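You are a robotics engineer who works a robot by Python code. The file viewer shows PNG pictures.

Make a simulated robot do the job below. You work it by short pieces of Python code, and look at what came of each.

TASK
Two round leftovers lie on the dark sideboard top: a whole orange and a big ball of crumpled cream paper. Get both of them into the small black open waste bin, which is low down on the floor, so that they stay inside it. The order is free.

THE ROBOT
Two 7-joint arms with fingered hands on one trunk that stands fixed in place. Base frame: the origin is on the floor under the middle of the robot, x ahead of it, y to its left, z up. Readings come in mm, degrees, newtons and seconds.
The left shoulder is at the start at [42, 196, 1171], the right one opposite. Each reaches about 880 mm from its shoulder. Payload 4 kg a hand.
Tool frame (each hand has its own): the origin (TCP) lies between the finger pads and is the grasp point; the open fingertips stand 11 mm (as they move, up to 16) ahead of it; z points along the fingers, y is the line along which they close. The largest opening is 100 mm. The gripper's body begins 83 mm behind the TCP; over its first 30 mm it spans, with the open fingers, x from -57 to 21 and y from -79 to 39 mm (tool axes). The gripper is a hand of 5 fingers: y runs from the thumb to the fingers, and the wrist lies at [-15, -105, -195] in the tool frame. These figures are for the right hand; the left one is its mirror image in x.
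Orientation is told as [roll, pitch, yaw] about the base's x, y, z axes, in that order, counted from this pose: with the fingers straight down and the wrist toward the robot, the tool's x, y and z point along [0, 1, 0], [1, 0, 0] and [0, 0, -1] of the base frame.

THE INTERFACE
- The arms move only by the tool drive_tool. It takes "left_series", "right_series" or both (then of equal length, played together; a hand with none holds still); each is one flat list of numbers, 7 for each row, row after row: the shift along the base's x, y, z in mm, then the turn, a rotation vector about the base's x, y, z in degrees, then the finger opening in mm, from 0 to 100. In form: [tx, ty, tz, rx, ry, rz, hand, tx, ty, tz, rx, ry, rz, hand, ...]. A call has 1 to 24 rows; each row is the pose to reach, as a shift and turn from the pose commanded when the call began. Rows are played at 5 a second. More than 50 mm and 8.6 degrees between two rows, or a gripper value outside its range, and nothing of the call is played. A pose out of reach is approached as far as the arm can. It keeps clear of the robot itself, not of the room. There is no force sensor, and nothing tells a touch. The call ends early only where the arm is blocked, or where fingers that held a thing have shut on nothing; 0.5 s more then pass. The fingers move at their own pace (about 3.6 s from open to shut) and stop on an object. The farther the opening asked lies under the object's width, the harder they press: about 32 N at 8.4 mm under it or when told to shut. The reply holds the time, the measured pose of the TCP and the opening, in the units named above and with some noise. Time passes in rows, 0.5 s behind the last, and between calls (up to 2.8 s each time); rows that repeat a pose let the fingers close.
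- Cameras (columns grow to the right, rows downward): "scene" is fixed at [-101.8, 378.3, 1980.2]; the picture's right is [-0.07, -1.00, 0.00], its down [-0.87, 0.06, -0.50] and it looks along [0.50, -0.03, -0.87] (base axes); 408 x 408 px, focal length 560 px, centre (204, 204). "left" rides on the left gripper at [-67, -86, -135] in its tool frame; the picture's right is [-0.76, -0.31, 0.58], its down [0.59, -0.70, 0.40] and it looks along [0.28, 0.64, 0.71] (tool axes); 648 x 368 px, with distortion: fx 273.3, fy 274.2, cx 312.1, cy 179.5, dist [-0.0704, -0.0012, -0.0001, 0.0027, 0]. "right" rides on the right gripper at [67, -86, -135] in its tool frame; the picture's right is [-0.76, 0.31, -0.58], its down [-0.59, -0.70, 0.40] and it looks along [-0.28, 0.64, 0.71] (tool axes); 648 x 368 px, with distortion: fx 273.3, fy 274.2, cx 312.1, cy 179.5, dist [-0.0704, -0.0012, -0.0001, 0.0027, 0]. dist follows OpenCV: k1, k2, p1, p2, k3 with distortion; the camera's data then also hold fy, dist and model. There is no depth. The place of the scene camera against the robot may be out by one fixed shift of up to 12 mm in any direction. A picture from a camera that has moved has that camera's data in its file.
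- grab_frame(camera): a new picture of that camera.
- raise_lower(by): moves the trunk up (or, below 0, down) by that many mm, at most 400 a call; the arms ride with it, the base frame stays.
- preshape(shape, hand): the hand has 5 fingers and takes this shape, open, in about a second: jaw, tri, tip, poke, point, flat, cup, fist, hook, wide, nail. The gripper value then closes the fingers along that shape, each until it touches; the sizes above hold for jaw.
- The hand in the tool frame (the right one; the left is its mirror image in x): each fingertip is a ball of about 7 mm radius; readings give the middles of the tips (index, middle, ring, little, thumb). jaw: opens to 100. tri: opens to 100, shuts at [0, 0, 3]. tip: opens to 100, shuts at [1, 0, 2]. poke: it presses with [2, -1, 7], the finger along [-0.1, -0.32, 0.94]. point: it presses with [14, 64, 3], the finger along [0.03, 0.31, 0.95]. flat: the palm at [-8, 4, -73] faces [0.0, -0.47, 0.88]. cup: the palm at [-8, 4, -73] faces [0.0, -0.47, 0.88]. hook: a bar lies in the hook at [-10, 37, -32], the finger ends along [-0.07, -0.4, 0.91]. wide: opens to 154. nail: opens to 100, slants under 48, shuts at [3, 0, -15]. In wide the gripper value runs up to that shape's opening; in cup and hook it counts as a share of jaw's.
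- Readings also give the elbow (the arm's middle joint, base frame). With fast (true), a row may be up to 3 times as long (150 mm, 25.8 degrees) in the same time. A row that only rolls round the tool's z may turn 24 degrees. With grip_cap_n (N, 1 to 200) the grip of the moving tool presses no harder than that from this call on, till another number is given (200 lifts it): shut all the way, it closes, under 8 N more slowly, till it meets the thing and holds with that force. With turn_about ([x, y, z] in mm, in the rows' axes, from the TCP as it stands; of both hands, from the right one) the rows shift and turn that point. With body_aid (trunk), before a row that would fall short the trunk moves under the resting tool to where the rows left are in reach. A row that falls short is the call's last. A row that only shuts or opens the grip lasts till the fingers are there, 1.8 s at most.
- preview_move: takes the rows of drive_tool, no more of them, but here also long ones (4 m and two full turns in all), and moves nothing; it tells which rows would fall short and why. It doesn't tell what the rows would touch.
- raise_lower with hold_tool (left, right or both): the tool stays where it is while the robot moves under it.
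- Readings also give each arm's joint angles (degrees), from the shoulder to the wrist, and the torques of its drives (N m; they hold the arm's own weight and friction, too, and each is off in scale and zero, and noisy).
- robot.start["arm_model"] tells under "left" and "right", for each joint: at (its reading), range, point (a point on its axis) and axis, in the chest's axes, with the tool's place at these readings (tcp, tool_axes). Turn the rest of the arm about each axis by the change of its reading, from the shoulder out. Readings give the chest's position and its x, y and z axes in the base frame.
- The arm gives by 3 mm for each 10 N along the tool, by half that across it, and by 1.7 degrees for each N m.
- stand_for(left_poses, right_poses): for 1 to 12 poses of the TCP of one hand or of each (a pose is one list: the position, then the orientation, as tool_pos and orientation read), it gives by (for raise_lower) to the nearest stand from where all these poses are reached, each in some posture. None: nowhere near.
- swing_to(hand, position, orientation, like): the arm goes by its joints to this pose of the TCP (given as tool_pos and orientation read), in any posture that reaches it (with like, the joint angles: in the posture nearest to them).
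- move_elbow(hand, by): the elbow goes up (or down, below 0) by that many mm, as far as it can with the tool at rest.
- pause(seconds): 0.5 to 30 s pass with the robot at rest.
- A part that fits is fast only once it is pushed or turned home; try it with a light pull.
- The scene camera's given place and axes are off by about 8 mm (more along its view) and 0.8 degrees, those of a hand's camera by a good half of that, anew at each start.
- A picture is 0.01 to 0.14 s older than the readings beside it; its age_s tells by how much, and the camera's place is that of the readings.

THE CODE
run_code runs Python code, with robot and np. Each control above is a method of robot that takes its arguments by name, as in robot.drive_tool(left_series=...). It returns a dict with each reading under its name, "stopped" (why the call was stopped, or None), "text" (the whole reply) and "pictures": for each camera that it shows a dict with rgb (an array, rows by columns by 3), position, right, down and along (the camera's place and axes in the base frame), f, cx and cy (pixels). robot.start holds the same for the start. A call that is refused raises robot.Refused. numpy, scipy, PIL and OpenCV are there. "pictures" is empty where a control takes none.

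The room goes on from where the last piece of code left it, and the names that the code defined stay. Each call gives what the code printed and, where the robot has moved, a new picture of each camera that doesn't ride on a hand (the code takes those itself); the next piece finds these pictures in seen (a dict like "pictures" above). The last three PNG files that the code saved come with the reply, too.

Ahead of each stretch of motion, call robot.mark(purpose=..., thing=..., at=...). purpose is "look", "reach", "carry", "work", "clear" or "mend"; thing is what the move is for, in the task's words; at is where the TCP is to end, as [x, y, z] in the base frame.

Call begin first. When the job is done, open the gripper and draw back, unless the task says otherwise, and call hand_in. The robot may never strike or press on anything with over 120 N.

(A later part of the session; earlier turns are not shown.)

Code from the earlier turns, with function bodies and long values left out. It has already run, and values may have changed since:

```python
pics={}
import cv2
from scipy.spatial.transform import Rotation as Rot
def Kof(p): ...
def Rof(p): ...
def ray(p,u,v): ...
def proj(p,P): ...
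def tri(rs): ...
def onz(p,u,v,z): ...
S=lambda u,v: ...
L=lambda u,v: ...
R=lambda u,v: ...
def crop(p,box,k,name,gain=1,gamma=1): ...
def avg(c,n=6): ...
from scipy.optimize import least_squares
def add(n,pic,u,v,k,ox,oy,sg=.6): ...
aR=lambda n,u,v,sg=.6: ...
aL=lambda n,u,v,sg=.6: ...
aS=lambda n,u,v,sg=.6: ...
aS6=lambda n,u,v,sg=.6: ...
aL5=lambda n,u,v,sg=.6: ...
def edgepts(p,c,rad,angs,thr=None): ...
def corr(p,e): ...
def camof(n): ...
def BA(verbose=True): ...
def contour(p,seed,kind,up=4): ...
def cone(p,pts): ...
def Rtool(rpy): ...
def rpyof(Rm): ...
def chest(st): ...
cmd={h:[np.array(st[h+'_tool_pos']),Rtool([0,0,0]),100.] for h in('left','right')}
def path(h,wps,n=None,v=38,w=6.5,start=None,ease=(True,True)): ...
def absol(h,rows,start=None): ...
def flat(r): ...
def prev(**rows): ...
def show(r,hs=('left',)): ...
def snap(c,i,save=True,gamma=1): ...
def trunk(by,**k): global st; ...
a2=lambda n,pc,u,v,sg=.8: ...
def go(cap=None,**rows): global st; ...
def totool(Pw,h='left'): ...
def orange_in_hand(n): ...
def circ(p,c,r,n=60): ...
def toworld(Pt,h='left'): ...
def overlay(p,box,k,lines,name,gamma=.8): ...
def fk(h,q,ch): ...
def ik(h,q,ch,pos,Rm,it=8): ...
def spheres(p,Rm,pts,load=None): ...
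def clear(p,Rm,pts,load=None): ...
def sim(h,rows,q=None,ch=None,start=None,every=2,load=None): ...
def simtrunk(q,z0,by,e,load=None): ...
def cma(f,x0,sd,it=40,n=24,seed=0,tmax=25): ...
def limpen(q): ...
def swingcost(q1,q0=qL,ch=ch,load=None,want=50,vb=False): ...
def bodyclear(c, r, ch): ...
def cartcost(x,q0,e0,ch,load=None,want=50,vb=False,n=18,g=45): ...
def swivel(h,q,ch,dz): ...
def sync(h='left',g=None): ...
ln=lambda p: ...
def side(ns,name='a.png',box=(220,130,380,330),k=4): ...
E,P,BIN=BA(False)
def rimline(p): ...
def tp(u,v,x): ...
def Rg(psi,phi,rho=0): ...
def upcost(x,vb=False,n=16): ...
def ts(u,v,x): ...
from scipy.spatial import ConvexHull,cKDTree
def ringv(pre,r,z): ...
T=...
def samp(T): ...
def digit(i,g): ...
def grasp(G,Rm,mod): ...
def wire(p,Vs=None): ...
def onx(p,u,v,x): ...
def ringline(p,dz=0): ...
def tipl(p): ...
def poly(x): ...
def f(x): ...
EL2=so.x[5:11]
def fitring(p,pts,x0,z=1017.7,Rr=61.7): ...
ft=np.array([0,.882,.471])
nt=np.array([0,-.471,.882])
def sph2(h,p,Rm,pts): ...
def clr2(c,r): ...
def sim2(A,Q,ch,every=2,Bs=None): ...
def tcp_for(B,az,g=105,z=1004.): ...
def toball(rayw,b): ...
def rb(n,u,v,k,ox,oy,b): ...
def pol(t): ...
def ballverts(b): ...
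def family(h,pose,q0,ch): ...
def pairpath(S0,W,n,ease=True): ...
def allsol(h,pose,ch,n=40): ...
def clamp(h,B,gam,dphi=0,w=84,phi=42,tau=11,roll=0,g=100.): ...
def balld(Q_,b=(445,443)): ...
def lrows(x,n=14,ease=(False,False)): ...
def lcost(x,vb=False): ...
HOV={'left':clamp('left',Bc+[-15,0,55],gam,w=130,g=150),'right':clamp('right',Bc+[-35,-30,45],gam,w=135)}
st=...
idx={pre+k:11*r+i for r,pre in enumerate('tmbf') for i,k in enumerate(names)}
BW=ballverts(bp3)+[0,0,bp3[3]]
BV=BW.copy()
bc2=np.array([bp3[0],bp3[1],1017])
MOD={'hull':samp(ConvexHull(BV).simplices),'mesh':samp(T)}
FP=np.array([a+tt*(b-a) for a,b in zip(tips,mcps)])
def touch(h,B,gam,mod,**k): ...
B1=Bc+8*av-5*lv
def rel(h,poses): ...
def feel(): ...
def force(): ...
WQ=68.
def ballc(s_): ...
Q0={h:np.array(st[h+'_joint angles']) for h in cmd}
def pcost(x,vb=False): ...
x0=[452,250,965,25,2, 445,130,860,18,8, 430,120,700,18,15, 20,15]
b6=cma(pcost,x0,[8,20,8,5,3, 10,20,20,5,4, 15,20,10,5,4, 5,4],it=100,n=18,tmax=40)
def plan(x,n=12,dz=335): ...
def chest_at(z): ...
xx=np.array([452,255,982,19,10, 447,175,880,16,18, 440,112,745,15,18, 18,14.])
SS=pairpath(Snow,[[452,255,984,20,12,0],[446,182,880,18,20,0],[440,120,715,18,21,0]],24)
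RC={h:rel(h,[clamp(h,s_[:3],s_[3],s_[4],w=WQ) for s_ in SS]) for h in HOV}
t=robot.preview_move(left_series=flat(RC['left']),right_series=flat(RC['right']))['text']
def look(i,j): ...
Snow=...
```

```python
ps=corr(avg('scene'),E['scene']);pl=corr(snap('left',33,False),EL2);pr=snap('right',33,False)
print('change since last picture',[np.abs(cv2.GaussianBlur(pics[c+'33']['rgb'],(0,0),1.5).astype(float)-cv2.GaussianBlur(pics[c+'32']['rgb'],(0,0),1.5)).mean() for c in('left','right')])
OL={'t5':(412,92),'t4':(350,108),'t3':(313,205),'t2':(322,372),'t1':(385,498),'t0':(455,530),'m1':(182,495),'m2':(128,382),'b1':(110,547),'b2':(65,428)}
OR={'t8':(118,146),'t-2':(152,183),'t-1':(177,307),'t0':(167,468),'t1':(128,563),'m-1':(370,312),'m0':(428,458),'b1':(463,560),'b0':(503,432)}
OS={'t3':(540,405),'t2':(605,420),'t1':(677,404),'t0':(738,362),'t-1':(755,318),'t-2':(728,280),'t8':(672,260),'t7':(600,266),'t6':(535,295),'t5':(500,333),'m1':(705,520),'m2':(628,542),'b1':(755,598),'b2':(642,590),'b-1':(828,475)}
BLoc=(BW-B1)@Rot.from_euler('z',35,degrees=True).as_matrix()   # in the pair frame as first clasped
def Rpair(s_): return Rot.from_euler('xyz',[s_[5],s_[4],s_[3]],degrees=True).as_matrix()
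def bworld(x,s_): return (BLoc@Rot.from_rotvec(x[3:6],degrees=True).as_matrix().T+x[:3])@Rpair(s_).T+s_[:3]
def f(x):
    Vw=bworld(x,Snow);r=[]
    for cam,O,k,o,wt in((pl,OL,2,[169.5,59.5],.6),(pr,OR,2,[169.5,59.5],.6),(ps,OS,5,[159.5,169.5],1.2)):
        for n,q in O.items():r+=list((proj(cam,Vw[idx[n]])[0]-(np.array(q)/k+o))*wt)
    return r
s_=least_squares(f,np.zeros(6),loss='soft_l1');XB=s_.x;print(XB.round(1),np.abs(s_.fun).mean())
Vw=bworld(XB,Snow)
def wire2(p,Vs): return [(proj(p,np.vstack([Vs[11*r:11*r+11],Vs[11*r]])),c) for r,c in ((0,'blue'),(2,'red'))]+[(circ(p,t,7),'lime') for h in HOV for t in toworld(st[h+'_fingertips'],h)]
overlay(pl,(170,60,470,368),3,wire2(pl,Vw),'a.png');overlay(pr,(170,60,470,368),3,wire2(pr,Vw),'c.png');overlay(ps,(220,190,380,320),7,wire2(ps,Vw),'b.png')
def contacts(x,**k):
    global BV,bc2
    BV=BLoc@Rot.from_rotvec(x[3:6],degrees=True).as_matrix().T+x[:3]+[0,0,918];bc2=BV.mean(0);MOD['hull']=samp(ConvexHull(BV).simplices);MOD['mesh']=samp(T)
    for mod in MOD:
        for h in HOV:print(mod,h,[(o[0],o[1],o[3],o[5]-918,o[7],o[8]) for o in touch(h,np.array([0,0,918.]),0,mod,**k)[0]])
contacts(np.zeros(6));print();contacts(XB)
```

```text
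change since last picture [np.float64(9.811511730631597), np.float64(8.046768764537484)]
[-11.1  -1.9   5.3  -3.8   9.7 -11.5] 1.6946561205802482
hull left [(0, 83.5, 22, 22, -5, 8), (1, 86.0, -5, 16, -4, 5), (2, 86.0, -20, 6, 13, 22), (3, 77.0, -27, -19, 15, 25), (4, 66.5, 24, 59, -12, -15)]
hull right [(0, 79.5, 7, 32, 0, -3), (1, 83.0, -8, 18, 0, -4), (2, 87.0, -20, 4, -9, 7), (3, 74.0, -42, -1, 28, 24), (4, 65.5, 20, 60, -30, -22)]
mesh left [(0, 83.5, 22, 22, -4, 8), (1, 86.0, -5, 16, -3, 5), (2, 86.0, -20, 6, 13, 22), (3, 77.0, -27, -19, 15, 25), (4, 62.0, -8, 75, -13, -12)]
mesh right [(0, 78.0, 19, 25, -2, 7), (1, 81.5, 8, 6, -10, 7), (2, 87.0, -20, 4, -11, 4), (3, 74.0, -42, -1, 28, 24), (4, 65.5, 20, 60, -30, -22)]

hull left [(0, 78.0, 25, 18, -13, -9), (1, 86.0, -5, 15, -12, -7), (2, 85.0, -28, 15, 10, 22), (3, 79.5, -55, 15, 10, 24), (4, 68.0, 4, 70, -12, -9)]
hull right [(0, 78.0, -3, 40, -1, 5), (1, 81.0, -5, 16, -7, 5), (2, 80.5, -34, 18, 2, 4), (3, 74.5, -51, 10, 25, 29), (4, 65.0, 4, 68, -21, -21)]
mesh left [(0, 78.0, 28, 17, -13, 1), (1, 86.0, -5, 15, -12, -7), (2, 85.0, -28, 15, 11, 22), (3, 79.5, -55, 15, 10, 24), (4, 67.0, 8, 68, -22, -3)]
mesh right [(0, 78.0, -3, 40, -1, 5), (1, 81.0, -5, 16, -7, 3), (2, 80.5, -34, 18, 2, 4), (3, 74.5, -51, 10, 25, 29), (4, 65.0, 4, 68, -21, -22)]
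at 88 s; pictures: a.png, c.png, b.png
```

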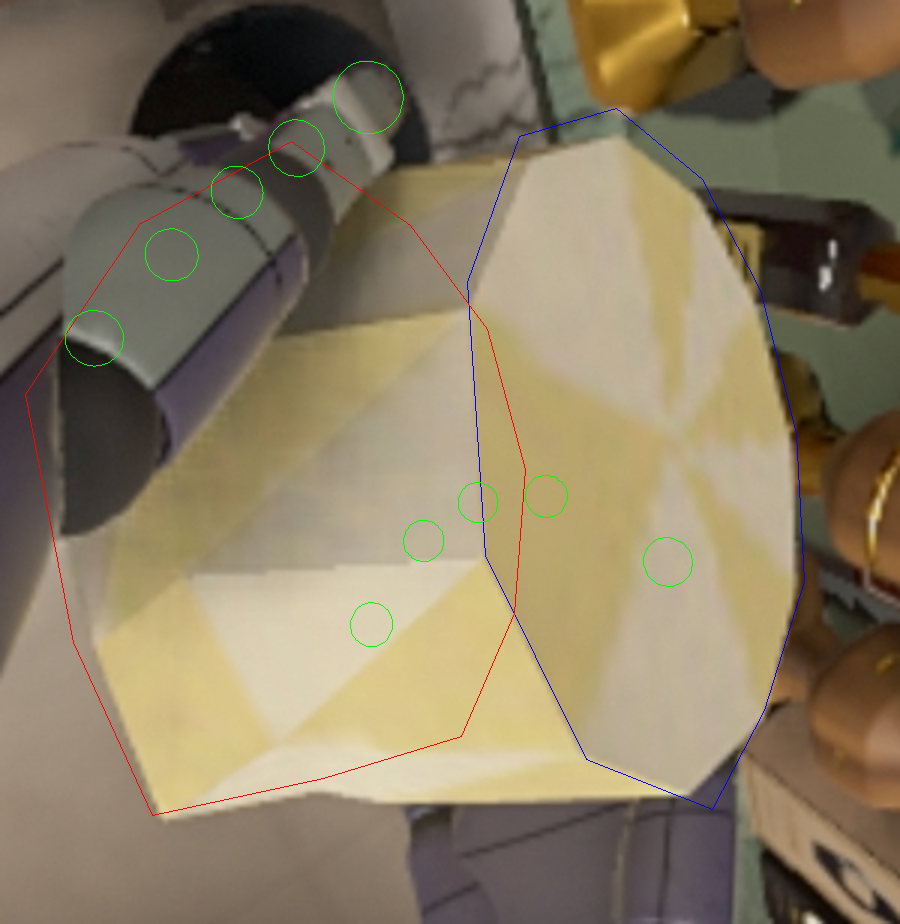

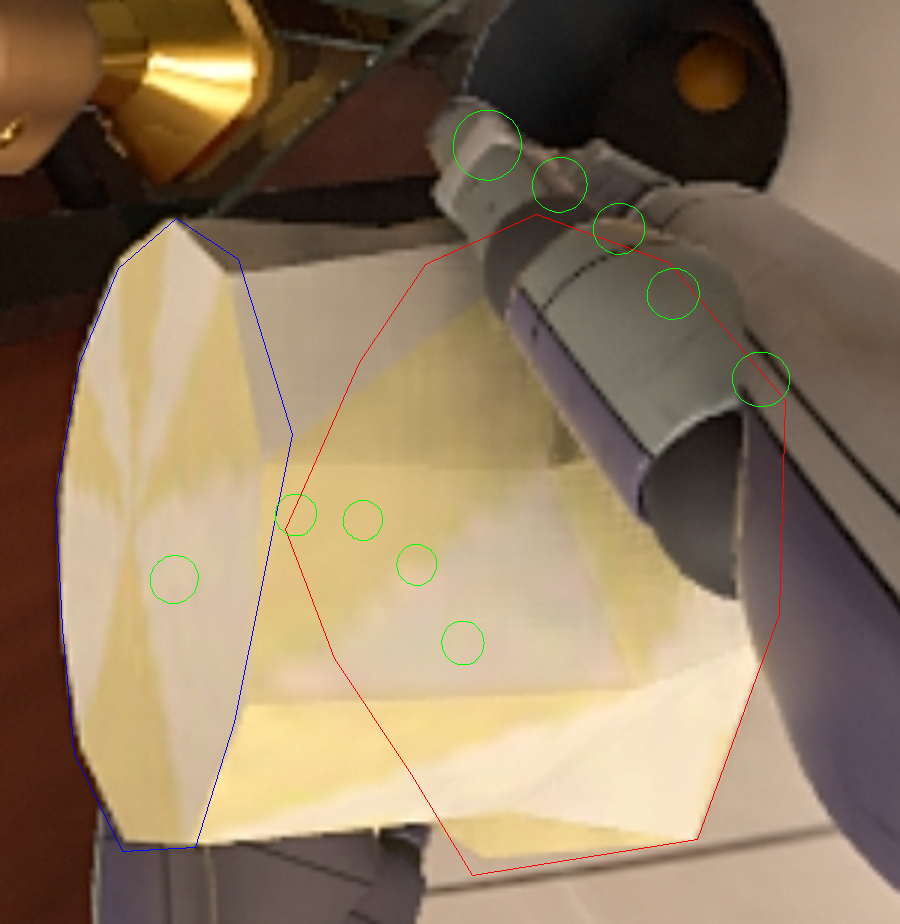

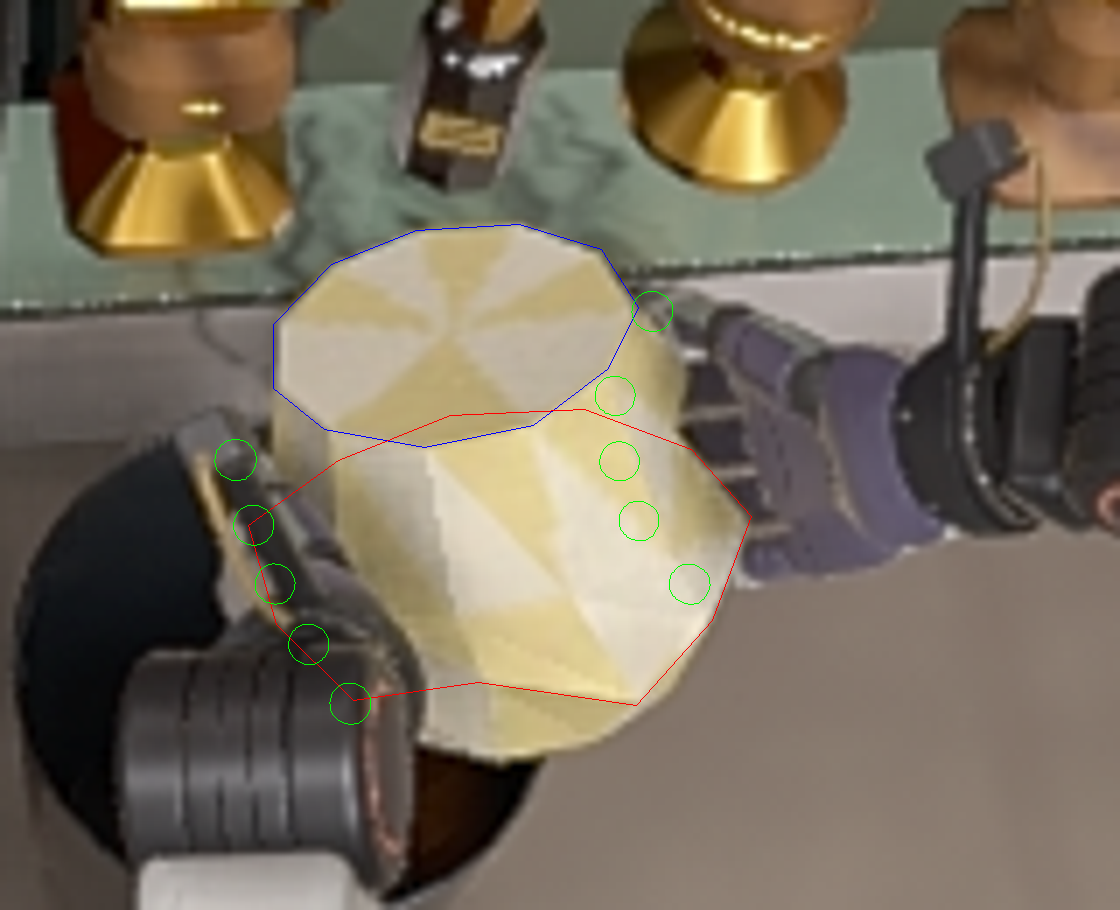

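```python
FREE={'left':[(1172,[28.1,80.6,22.9,107.1,83.9,-101.7,13.6],[-0.23,0.95,0.21]),(1171,[-2.6,66.8,52.8,117.0,71.9,-104.0,14.8],[-0.24,0.97,0.15]),(962,[31.0,5.2,-25.5,45.6,-10.3,-24.4,34.6],[-0.26,0.85,0.11]),(962,[0.3,19.5,-24.5,106.8,-7.4,-45.3,38.8],[-0.42,1.03,0.15]),(1256,[13.1,12.7,32.3,116.0,-4.8,-66.6,79.7],[-0.37,1.46,0.09]),(1256,[63.2,25.9,-3.8,52.0,-17.5,-97.9,59.6],[-0.71,0.5,0.23]),(1256,[-10.7,20.9,59.5,119.4,67.0,-81.3,86.2],[0.29,1.14,0]),(1256,[-7.1,14.3,49.0,117.2,55.7,-73.2,85.0],[0.35,1.03,-0.13])],
'right':[(1172,[112.3,13.7,-75.7,93.2,-108.1,100.2,-104.4],[-0.76,-0.43,0.17]),(1171,[106.2,50.7,-59.1,122.4,-87.3,92.5,-136.0],[-0.69,-0.85,0.16]),(1256,[91.7,44.1,-44.8,120.5,-93.7,102.6,-137.8],[-0.54,-0.94,0.09]),(962,[104.4,43.6,-36.9,130.7,-86.9,109.1,-127.3],[-0.69,-0.9,0.08]),(1256,[46.8,-1.0,-65.5,93.4,-141.5,51.5,-53.8],[-0.3,-1.57,-0.01]),(1256,[63.5,-13.4,-87.4,64.2,-128.2,27.6,-47.6],[-0.34,-1.51,-0.04])]}
def greg(h,z,q):
    p_,Rm,pts,ax=fk(h,np.array(q,float),chest_at(z));up=np.array([0,0,1.]);hd=Rm@[0,.602,.799]
    return np.c_[[ax[j]@np.cross(hd,up) for j in(4,5,6)],[ax[j]@np.cross(Rm@[0,-.8,.6],up) for j in(4,5,6)],np.eye(3)]
GM={}
for h in FREE:
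    A_=np.vstack([greg(h,z,q) for z,q,t in FREE[h]]);b_=np.ravel([t for z,q,t in FREE[h]]);GM[h]=np.linalg.lstsq(A_,b_,rcond=None)[0];print(h,GM[h].round(2),(A_@GM[h]-b_).std().round(3))
def force1(h,z,q,tq):
    p_,Rm,pts,ax=fk(h,np.array(q,float),chest_at(z));c=p_+Rm@(np.array([15 if h=='left' else -15,4,-73])+50*ft)
    J=(np.cross(ax,c-pts)@(Rm@nt)/1000)[4:6];d=(np.array(tq[-3:])-greg(h,z,q)@GM[h])[:2];return round(J@d/(J@J),1),d.round(2)
def force(): print('squeeze N',[force1(h,st['chest position'][2],st[h+'_joint angles'],st[h+'_joint torques']) for h in HOV])
print(force1('left',1256,[-5.8,15.2,47.6,126.0,52.1,-78.6,93.8],[1.32,0.93,-0.02]),force1('right',1256,[68.6,-10.2,-87.7,74.2,-132.0,33.1,-37.3],[0.11,-2.64,-0.04]));force()
```

```text
left [ 1.15 -0.14 -0.09  0.23  0.14] 0.077
right [ 1.36 -0.07 -0.06 -0.32  0.09] 0.08
(np.float64(5.2), array([ 1.06, -0.17])) (np.float64(7.7), array([ 0.46, -1.27]))
squeeze N [(np.float64(-0.4), array([-0.08,  0.01])), (np.float64(0.3), array([-0.09, -0.09]))]
at 88 s; pictures: none, as the robot has not moved
```

```python
Rp=Rpair(Snow);ML=BLoc@Rot.from_rotvec(XB[3:6],degrees=True).as_matrix().T+XB[:3]
for n in idx:
    rs=[ray(cam,*(np.array(O[n])/k+o)) for cam,O,k,o in((pl,OL,2,[169.5,59.5]),(pr,OR,2,[169.5,59.5]),(ps,OS,5,[159.5,169.5])) if n in O]
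    if len(rs)>1:t=tri(rs);q=(t[0]-Snow[:3])@Rp;print(n,q.round(),(q-ML[idx[n]]).round(1),t[1])
# each camera alone
for nm,cam,O,k,o in(('L',pl,OL,2,[169.5,59.5]),('R',pr,OR,2,[169.5,59.5]),('S',ps,OS,5,[159.5,169.5])):
    s_=least_squares(lambda x:np.ravel([proj(cam,bworld(x,Snow)[idx[n]])[0]-(np.array(q)/k+o) for n,q in O.items()]),XB);print(nm,s_.x.round(1),np.abs(s_.fun).mean().round(2))
crop(ps,(245,210,345,310),11,'b.png',gamma=1.3);crop(pl,(0,0,648,368),2,'a.png');crop(pr,(0,0,648,368),2,'c.png')
```

```text
t-2 [  7. -50. 111.] [-1.7  2.   1.6] [0.2, 0.2]
t-1 [-28. -45. 118.] [-2.7  2.3  4.8] [0.2, 0.2]
t0 [-52. -22. 119.] [ 1.6 -1.4 -3.8] [2.4, 1.0, 1.9]
t1 [-60.  12. 118.] [ 0.8  1.7 -0.6] [0.4, 0.2, 0.3]
t2 [-50.  43. 114.] [ 0.1 -1.  -1.2] [0.1, 0.1]
t3 [-23.  62. 108.] [-0.3 -4.  -1.4] [0.6, 0.6]
t5 [ 34.  54. 101.] [-5.3 -1.7  2. ] [1.5, 1.5]
t8 [ 39. -38. 104.] [-0.6 -0.4  0.3] [0.1, 0.1]
m1 [-79.  11.  59.] [-0.6  2.4  3.8] [1.0, 1.0]
m2 [-65.  41.  48.] [ 4.  -7.6 -8.2] [0.9, 0.9]
b1 [-103.   -2.   24.] [ 0.7 -1.   3. ] [0.3, 0.4, 0.5]
b2 [-83.  43.  36.] [ 2.2 -3.  -3.5] [2.1, 2.1]
L [-10.1  -9.2  -1.4  -3.8  10.3 -12.7] 1.74
R [-11.    1.5   1.8  -4.8  10.6 -12.2] 3.78
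S [  1.7  -7.3  -9.9  -2.9   9.9 -10.6] 0.56
at 88 s; pictures: b.png, a.png, c.png
```

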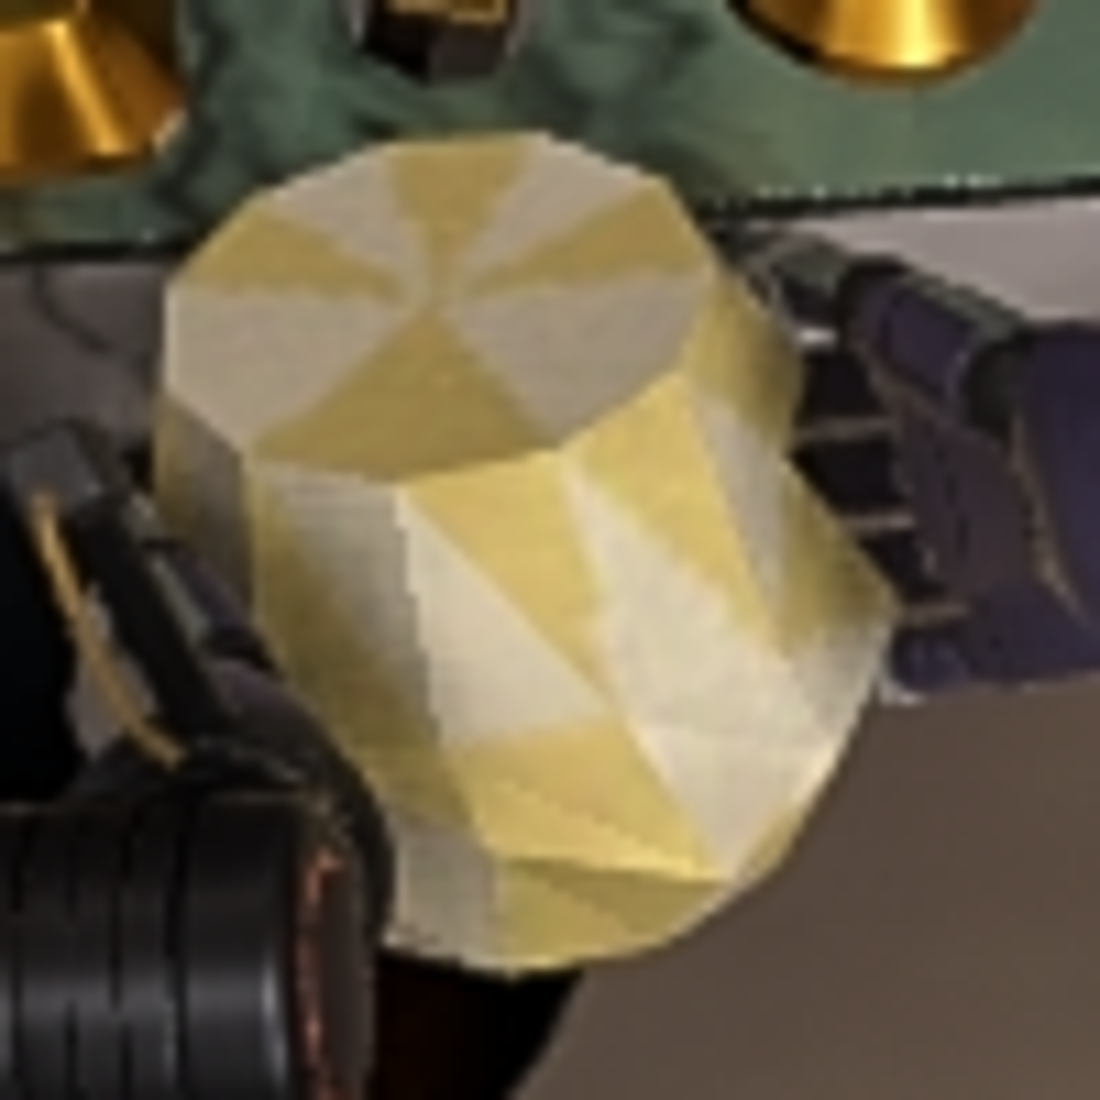

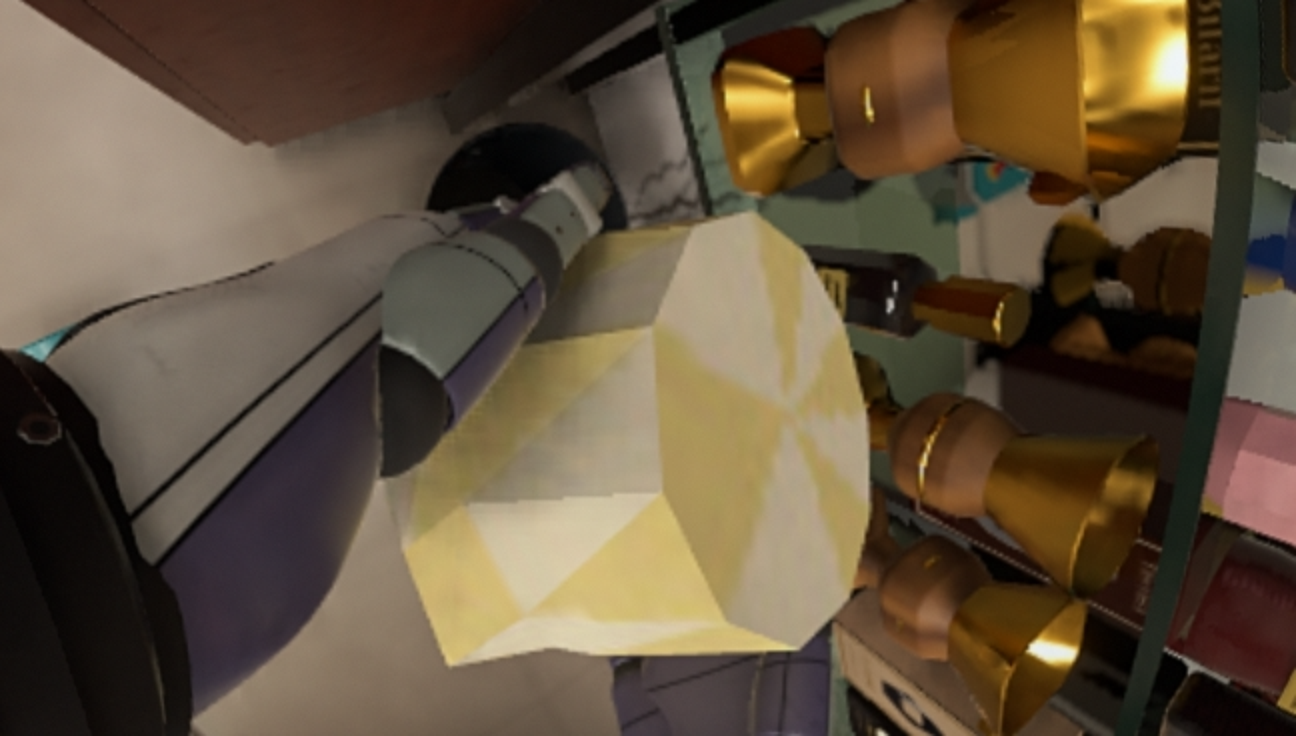

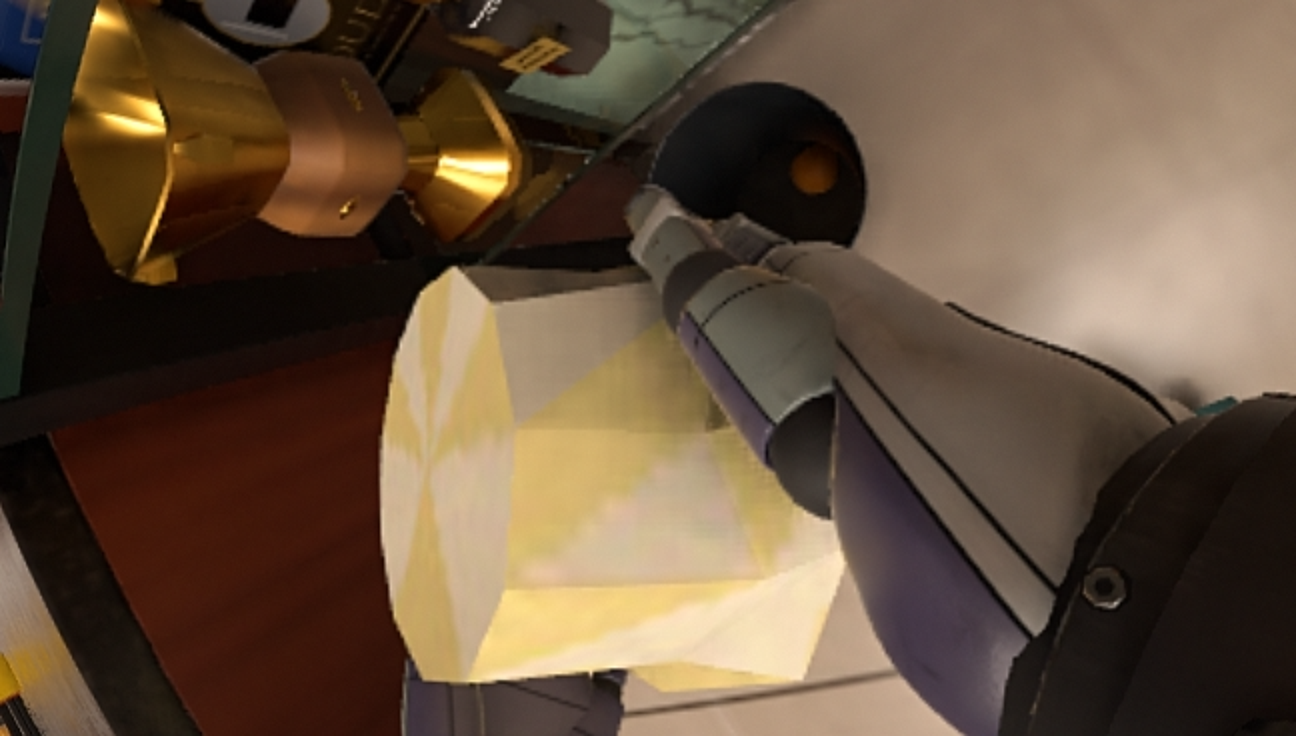

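```python
def pairrows(seq): return {h:rel(h,[clamp(h,s_[:3],s_[3],s_[4],w=w) for s_,w in seq]) for h in HOV}
WQ=64.
go(**pairrows([(Snow,66.5),(Snow,65),(Snow,WQ)]));feel();force();look(33,34)
```

```text
t 89.1 stopped None chest [11.8, 0.0, 1257.4] [0.9994, 0.0001, -0.0351] [-454.0, 293.0]
left {'tool_pos': [435.2, 129.9, 780.4], 'orientation': [-59.3, 58.9, 61.9], 'finger_gap': 0.0, 'shape': 'flat', 'fingertips': [[-12.7, 91.7, -26.2], [10.6, 101.8, -22.8], [32.5, 94.3, -28.3], [54.1, 72.7, -37.9], [-42.3, 56.2, -45.3]], 'joint angles': [-12.8, 13.1, -4.5, 109.9, 30.6, -54.1, 111.4], 'joint torques': [5.18, 3.09, 1.89, 6.07, 0.54, 1.15, 0.14], 'elbow': [-26.6, 269.3, 925.4]}
right {'tool_pos': [442.6, 111.6, 780.2], 'orientation': [59.3, 58.9, -25.5], 'finger_gap': 93.2, 'shape': 'flat', 'fingertips': [[12.6, 92.2, -26.8], [-11.2, 101.7, -23.3], [-31.7, 94.9, -26.7], [-56.0, 72.3, -38.0], [40.6, 55.7, -45.5]], 'joint angles': [50.1, 26.9, -93.0, 89.6, -134.4, 26.5, -33.2], 'joint torques': [18.74, -3.38, 4.41, 3.67, 0.09, -1.92, 0.08], 'elbow': [269.4, -323.8, 1042.6]}
left tip defl [-0.9  0.5  2.1  0.   0.4] hand give 3.0 lowest 686.0
right tip defl [-0.1  0.9  0.9 -0.1  0.3] hand give 0.9 lowest 685.0
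squeeze N [(np.float64(3.0), array([0.44, 0.26])), (np.float64(4.2), array([ 0.24, -0.71]))]
at 89 s; pictures: scene, a.png, c.png, b.png
```

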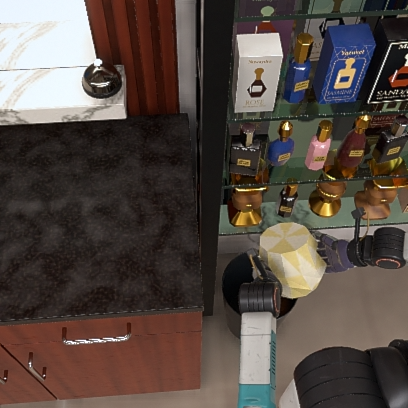

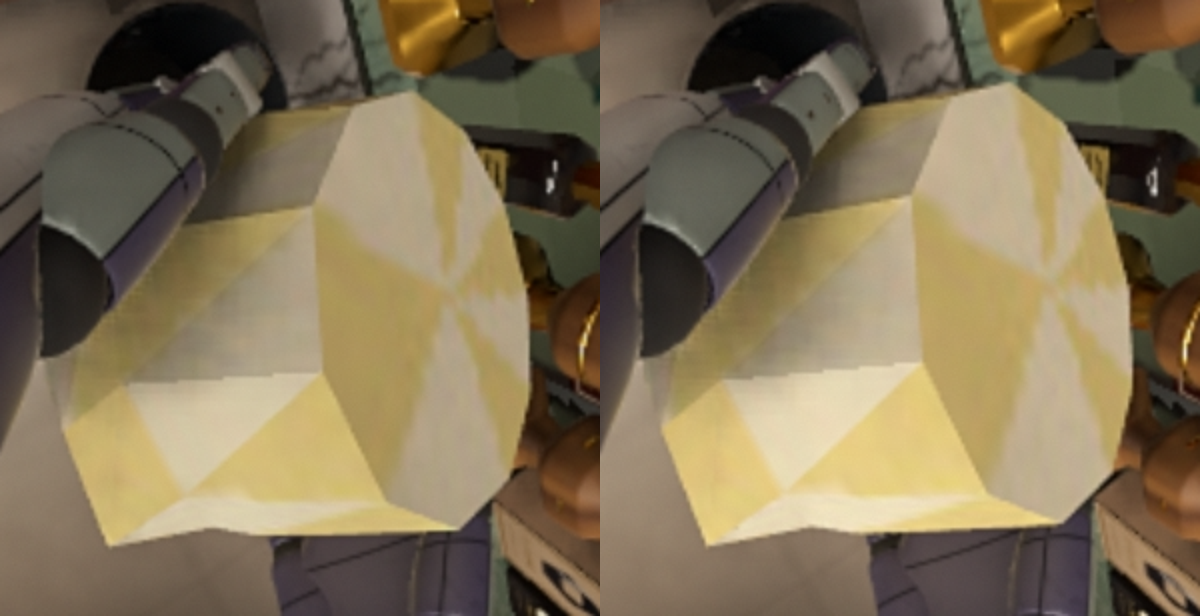

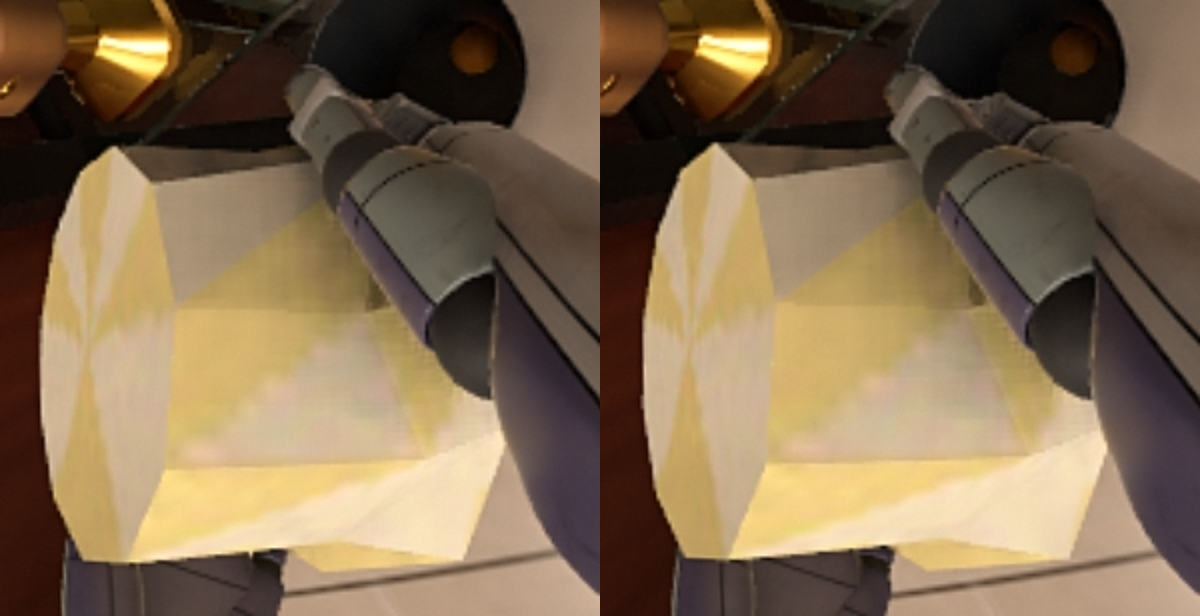

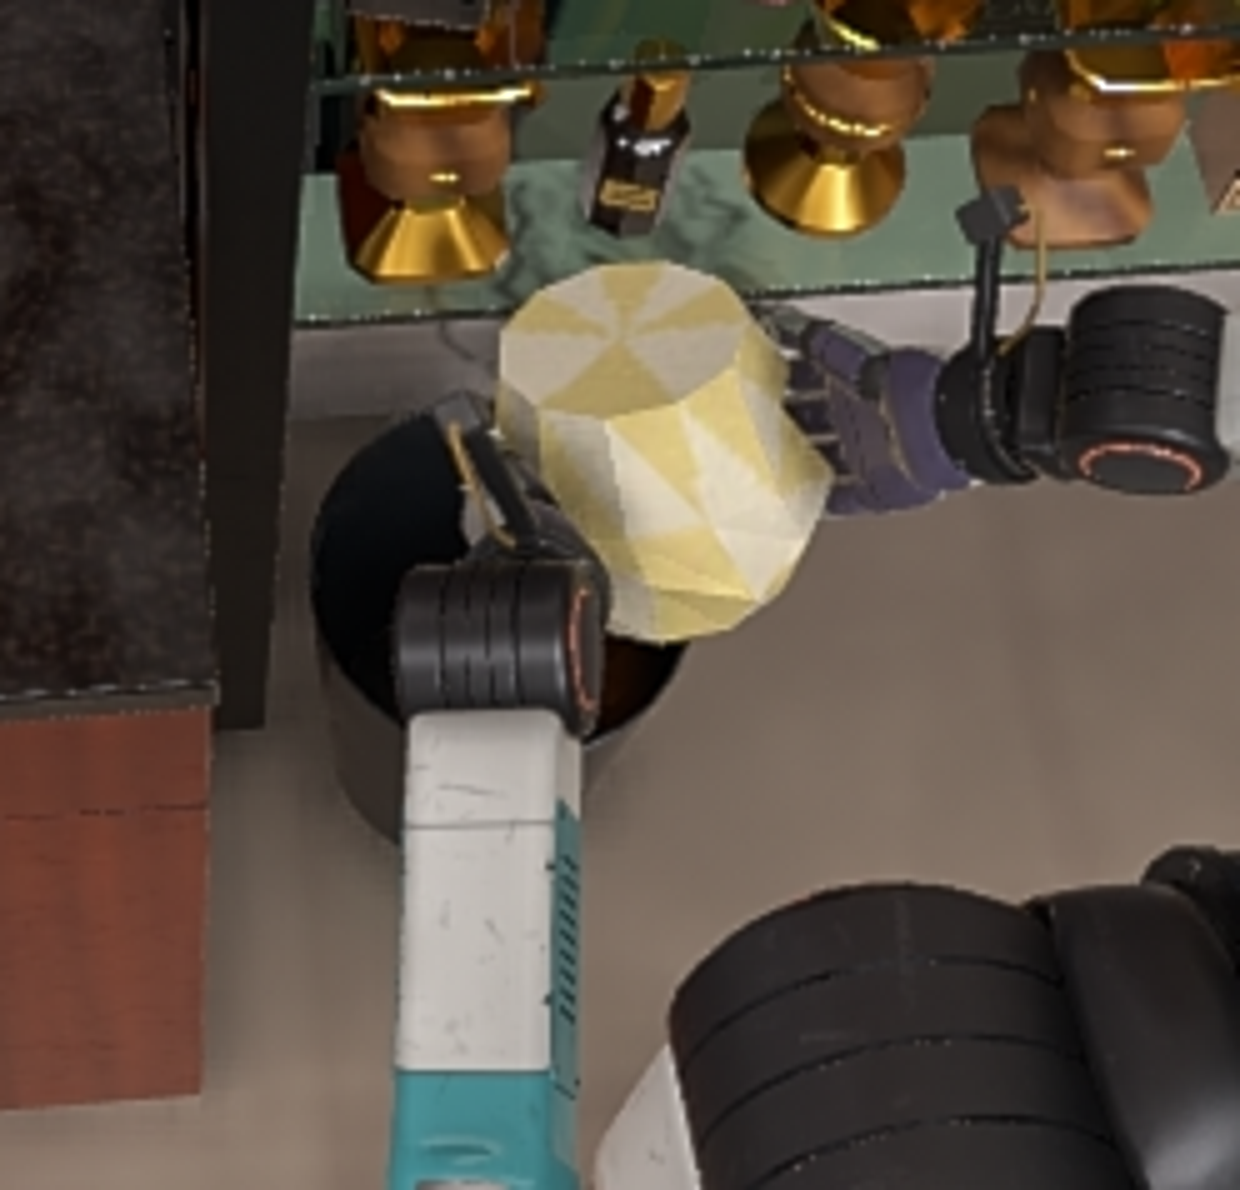

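```python
z0=st['chest position'][2]
st=robot.raise_lower(by=-290);show(st,('left','right'))
dz=st['chest position'][2]-z0;print(dz)
Snow=Snow+[0,0,-290 if abs(dz+290)<5 else dz,0,0,0]
for h in HOV: cmd[h]=list(clamp(h,Snow[:3],Snow[3],Snow[4],w=WQ));print(h,(st[h+'_tool_pos']-cmd[h][0]).round(1))
feel();force();look(34,35)
```

```text
t 93.2 stopped None chest [78.5, 1.1, 966.0] [0.9667, 0.0001, -0.256] [-164.0, 583.0]
left {'tool_pos': [434.9, 128.1, 492.2], 'orientation': [-59.6, 59.5, 61.5], 'finger_gap': 0.0, 'shape': 'flat', 'fingertips': [[-12.4, 93.7, -27.5], [10.6, 101.8, -22.8], [32.5, 94.3, -28.3], [54.1, 72.7, -37.9], [-41.7, 56.2, -45.3]], 'joint angles': [-11.1, 0.7, 5.7, 118.9, 31.7, -59.0, 96.7], 'joint torques': [1.66, 1.93, 0.91, 5.52, 0.48, 0.9, 0.03], 'elbow': [-29.6, 201.8, 637.9]}
right {'tool_pos': [441.0, 111.3, 489.8], 'orientation': [59.3, 59.3, -25.7], 'finger_gap': 0.0, 'shape': 'flat', 'fingertips': [[12.6, 92.2, -26.8], [-11.2, 101.7, -23.3], [-33.0, 93.9, -27.2], [-54.7, 71.3, -37.5], [40.6, 54.1, -43.2]], 'joint angles': [37.8, 27.5, -67.3, 101.5, -144.0, 42.5, -46.0], 'joint torques': [12.09, -2.3, 2.5, 4.27, 0.19, -1.84, 0.0], 'elbow': [232.5, -329.8, 673.0]}
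-291.4000000000001
left [-1.2  0.6  1.2]
right [-0.2 -0.3 -1.2]
left tip defl [1.2 0.5 2.1 0.  0.4] hand give 0.7 lowest 397.0
right tip defl [-0.1  0.9  0.9 -1.  -2.5] hand give 0.6 lowest 395.0
squeeze N [(np.float64(1.3), array([0.22, 0.11])), (np.float64(3.7), array([ 0.23, -0.63]))]
at 93 s; pictures: scene, a.png, c.png, b.png
```

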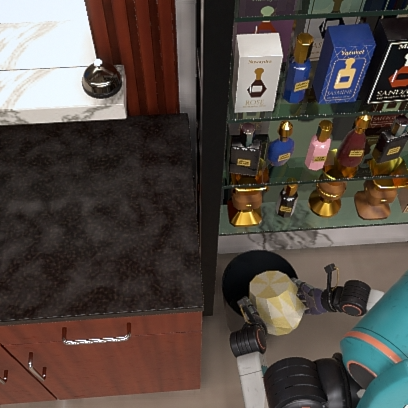

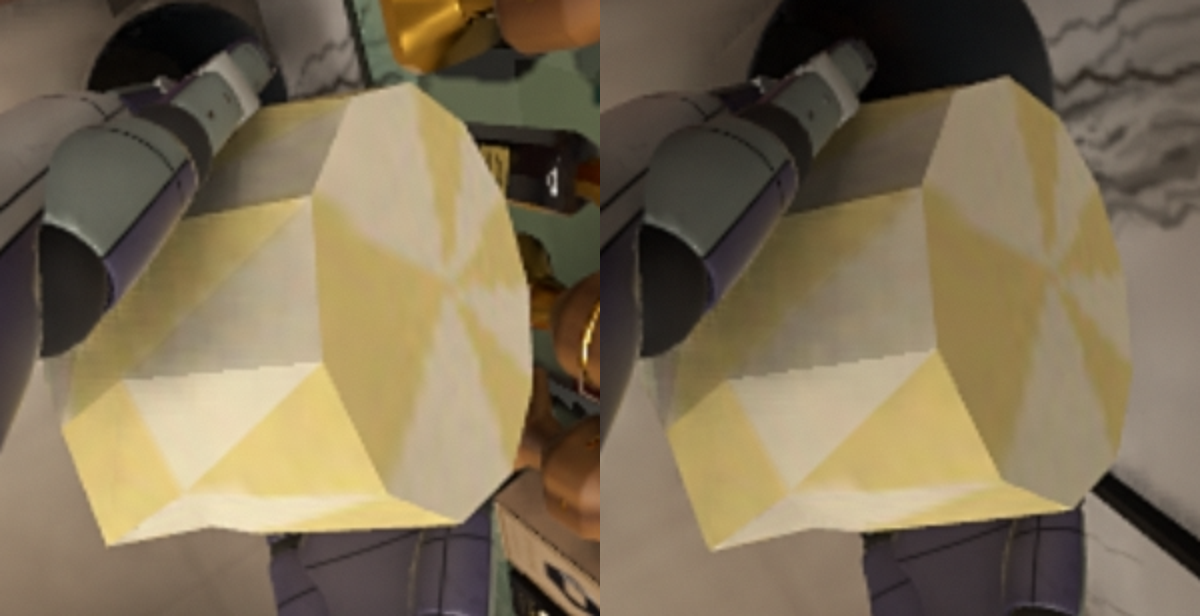

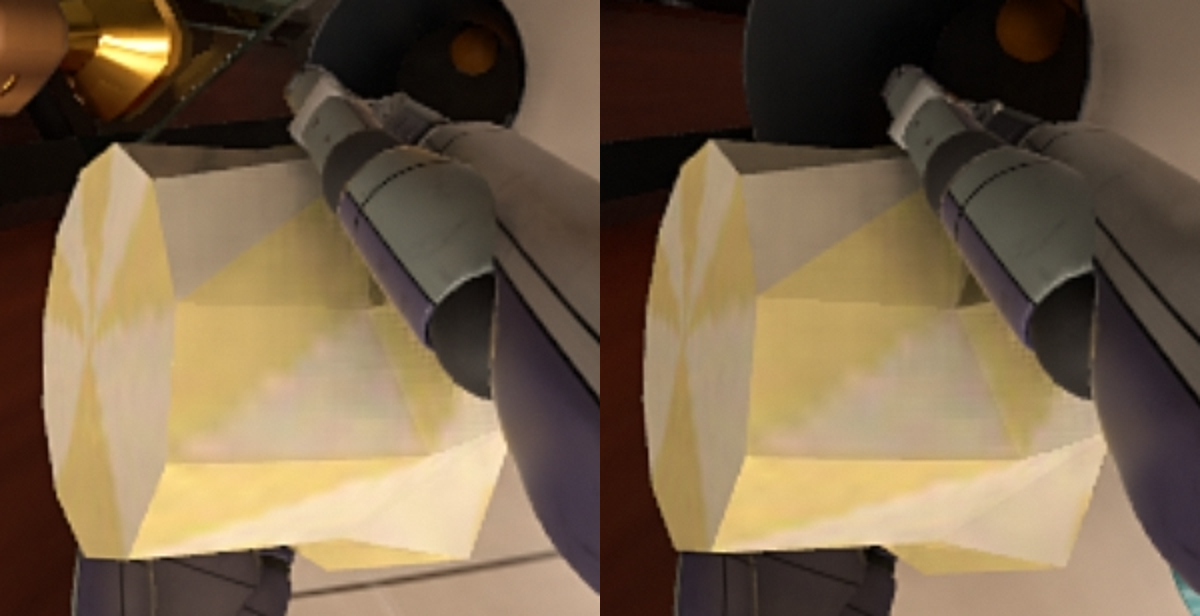

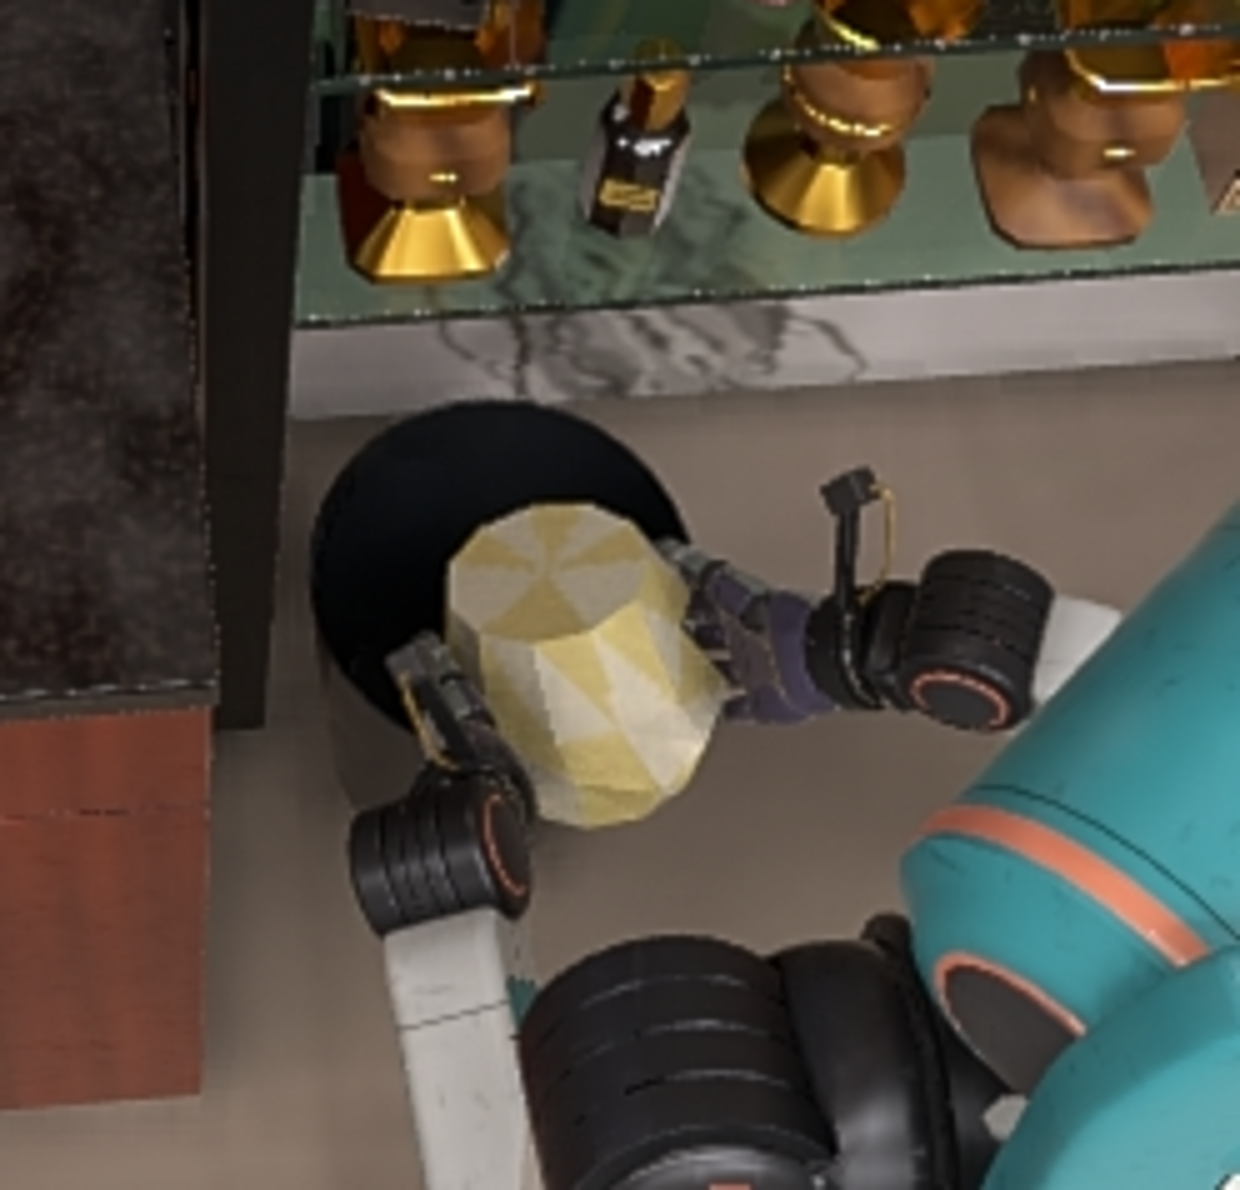

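```python
fin=np.array([570,130,352,18,11,0.]);Vf=bworld(XB,fin)
(cx,cy),rad=cv2.minEnclosingCircle(Vf[:,:2].astype(np.float32));com=bworld(XB,fin)[11:33].mean(0);print((cx,cy,rad),com,Vf[:,2].min())
fin[:2]+=BIN[:2]-(np.array([cx,cy])+com[:2])/2;print(fin)
SS=pairpath(Snow,[[525,fin[1]-4,392,18,14,0],[fin[0]-8,fin[1],368,18,11.5,0],fin],12)
seq=[(s_,max(62.5,WQ-.5*(i+1))) for i,s_ in enumerate(SS)];RC=pairrows(seq)
Q0={h:np.array(st[h+'_joint angles']) for h in cmd}
full=seq+[(fin,80),(fin,98)]
Q=sim2({h:[clamp(h,s_[:3],s_[3],s_[4],w=w) for s_,w in full] for h in HOV},Q0,chest(st),1,[ballc(s_) for s_,w in full])
def rimd(Pw): return np.hypot(np.linalg.norm(Pw[:,:2]-BIN[:2],axis=1)-BIN[3],Pw[:,2]-BIN[2])
print('ball-rim',[round(rimd(bworld(XB,s_)).min()) for s_,w in full],[round(bworld(XB,s_)[:,2].min()) for s_,w in full])
for h in HOV: print(h,'fingers-rim',[round(rimd((FP.reshape(-1,3)*[1 if h=='left' else -1,1,1])@clamp(h,s_[:3],s_[3],s_[4],w=w)[1].T+clamp(h,s_[:3],s_[3],s_[4],w=w)[0]).min()-8) for s_,w in full])
prev(**pairrows(full))
```

```text
(559.0880126953125, 131.32809448242188, 88.31626892089844) [561.37309204 131.61051106 384.36367678] 308.6858599477613
[577.69869848 131.9988246  352.          18.          11.
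   0.        ]
0  | l [440. 127. 490.] q[-11.   1.   5. 118.  31. -58.  96.] e0 elb[-23. 203. 638.] (61, 10, 'side', 61) | r [445. 112. 490.] q[  38.   28.  -67.  101. -144.   42.  -46.] e0 elb[ 232. -329.  674.] (91, 11, 'rack', 91) mutual 106 ball(115, 'post')
1  | l [448. 127. 487.] q[ -9.   1.   5. 116.  31. -57.  96.] e0 elb[-16. 203. 636.] (62, 10, 'side', 62) | r [453. 113. 487.] q[  38.   27.  -67.   99. -143.   40.  -47.] e0 elb[ 235. -326.  674.] (85, 11, 'rack', 85) mutual 105 ball(108, 'post')
2  | l [461. 128. 482.] q[ -8.   1.   5. 114.  31. -55.  95.] e0 elb[ -6. 204. 633.] (62, 10, 'side', 62) | r [465. 115. 482.] q[  39.   26.  -68.   97. -143.   38.  -49.] e0 elb[ 241. -321.  674.] (76, 11, 'rack', 76) mutual 104 ball(99, 'post')
3  | l [476. 129. 476.] q[ -6.   1.   5. 111.  32. -53.  93.] e0 elb[  6. 205. 629.] (62, 10, 'side', 62) | r [480. 116. 476.] q[  40.   25.  -68.   93. -141.   35.  -51.] e1 elb[ 247. -316.  675.] (65, 11, 'rack', 65) mutual 104 ball(89, 'post')
4  | l [490. 130. 469.] q[ -3.   1.   4. 108.  32. -51.  92.] e0 elb[ 19. 206. 626.] (62, 10, 'side', 62) | r [495. 117. 469.] q[  42.   24.  -69.   89. -139.   32.  -54.] e1 elb[ 255. -309.  677.] (55, 11, 'rack', 55) mutual 104 ball(80, 'post')
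5  | l [505. 131. 462.] q[ -1.   1.   4. 104.  33. -49.  91.] e0 elb[ 31. 207. 623.] (62, 10, 'side', 62) | r [509. 118. 462.] q[  43.   23.  -70.   85. -137.   29.  -56.] e1 elb[ 263. -303.  679.] (46, 11, 'rack', 46) mutual 104 ball(72, 'post')
6  | l [520. 132. 455.] q[  1.   2.   4. 101.  34. -47.  89.] e0 elb[ 45. 209. 621.] (61, 10, 'side', 61) | r [524. 119. 455.] q[  45.   22.  -71.   81. -133.   26.  -60.] e0 elb[ 273. -294.  682.] (38, 11, 'rack', 38) mutual 104 ball(64, 'post')
7  | l [535. 134. 447.] q[  4.   2.   3.  97.  34. -45.  88.] e0 elb[ 60. 211. 619.] (60, 10, 'side', 60) | r [540. 120. 447.] q[  48.   20.  -73.   76. -129.   23.  -63.] e0 elb[ 285. -285.  686.] (33, 11, 'rack', 33) mutual 104 ball(58, 'post')
8  | l [550. 135. 439.] q[  6.   2.   3.  93.  35. -43.  87.] e0 elb[ 74. 213. 618.] (60, 10, 'side', 60) | r [554. 122. 439.] q[  50.   18.  -76.   70. -122.   19.  -68.] e0 elb[ 296. -275.  691.] (33, 11, 'rack', 33) mutual 104 ball(54, 'post')
9  | l [558. 135. 429.] q[  8.   3.   3.  89.  37. -40.  85.] e0 elb[ 84. 214. 617.] (60, 10, 'side', 60) | r [562. 122. 429.] q[  52.   17.  -79.   66. -116.   16.  -73.] e0 elb[ 305. -266.  695.] (39, 11, 'rack', 39) mutual 104 ball(53, 'post')
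10  | l [562. 135. 421.] q[  8.   3.   2.  87.  38. -39.  84.] e0 elb[ 89. 216. 617.] (60, 10, 'side', 60) | r [566. 122. 421.] q[  53.   16.  -82.   63. -109.   14.  -78.] e0 elb[ 310. -260.  698.] (46, 11, 'rack', 46) mutual 104 ball(52, 'post')
11  | l [563. 135. 417.] q[  9.   3.   2.  85.  39. -38.  83.] e0 elb[ 92. 216. 617.] (60, 10, 'side', 60) | r [568. 121. 417.] q[  53.   15.  -82.   61. -106.   13.  -81.] e0 elb[ 312. -256.  698.] (50, 11, 'rack', 50) mutual 104 ball(52, 'post')
12  | l [558. 151. 417.] q[  8.   5.   2.  86.  41. -38.  82.] e0 elb[ 87. 228. 618.] (44, 18, 'post', 44) | r [573. 105. 417.] q[ 54.  17. -84.  61. -98.  12. -88.] e0 elb[ 315. -266.  703.] (49, 11, 'rack', 49) mutual 139 ball(52, 'post')
13  | l [552. 168. 417.] q[  7.   7.   3.  86.  44. -38.  81.] e1 elb[ 82. 241. 620.] (27, 10, 'side', 27) | r [579.  88. 417.] q[ 54.  18. -82.  61. -91.  13. -96.] e0 elb[ 313. -275.  704.] (49, 11, 'rack', 49) mutual 175 ball(52, 'post')
ball-rim [78, 78, 78, 75, 74, 73, 71, 72, 72, 70, 66, 63, 63, 63] [376, 374, 369, 364, 358, 351, 345, 338, 330, 321, 313, 309, 309, 309]
left fingers-rim [97, 94, 87, 81, 77, 76, 73, 72, 72, 68, 62, 60, 47, 36]
right fingers-rim [95, 92, 88, 85, 84, 79, 76, 75, 72, 64, 57, 53, 41, 31]
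every row is in reach
left fingertips at the last pose, as now bent (base frame): [[580.0, 241.0, 358.0], [570.0, 233.0, 336.0], [548.0, 224.0, 330.0], [519.0, 214.0, 337.0], [576.0, 247.0, 407.0]]
right fingertips at the last pose, as now bent (base frame): [[642.0, 47.0, 357.0], [630.0, 47.0, 334.0], [608.0, 42.0, 329.0], [576.0, 34.0, 336.0], [642.0, 39.0, 406.0]]
at 93 s; pictures: scene
```

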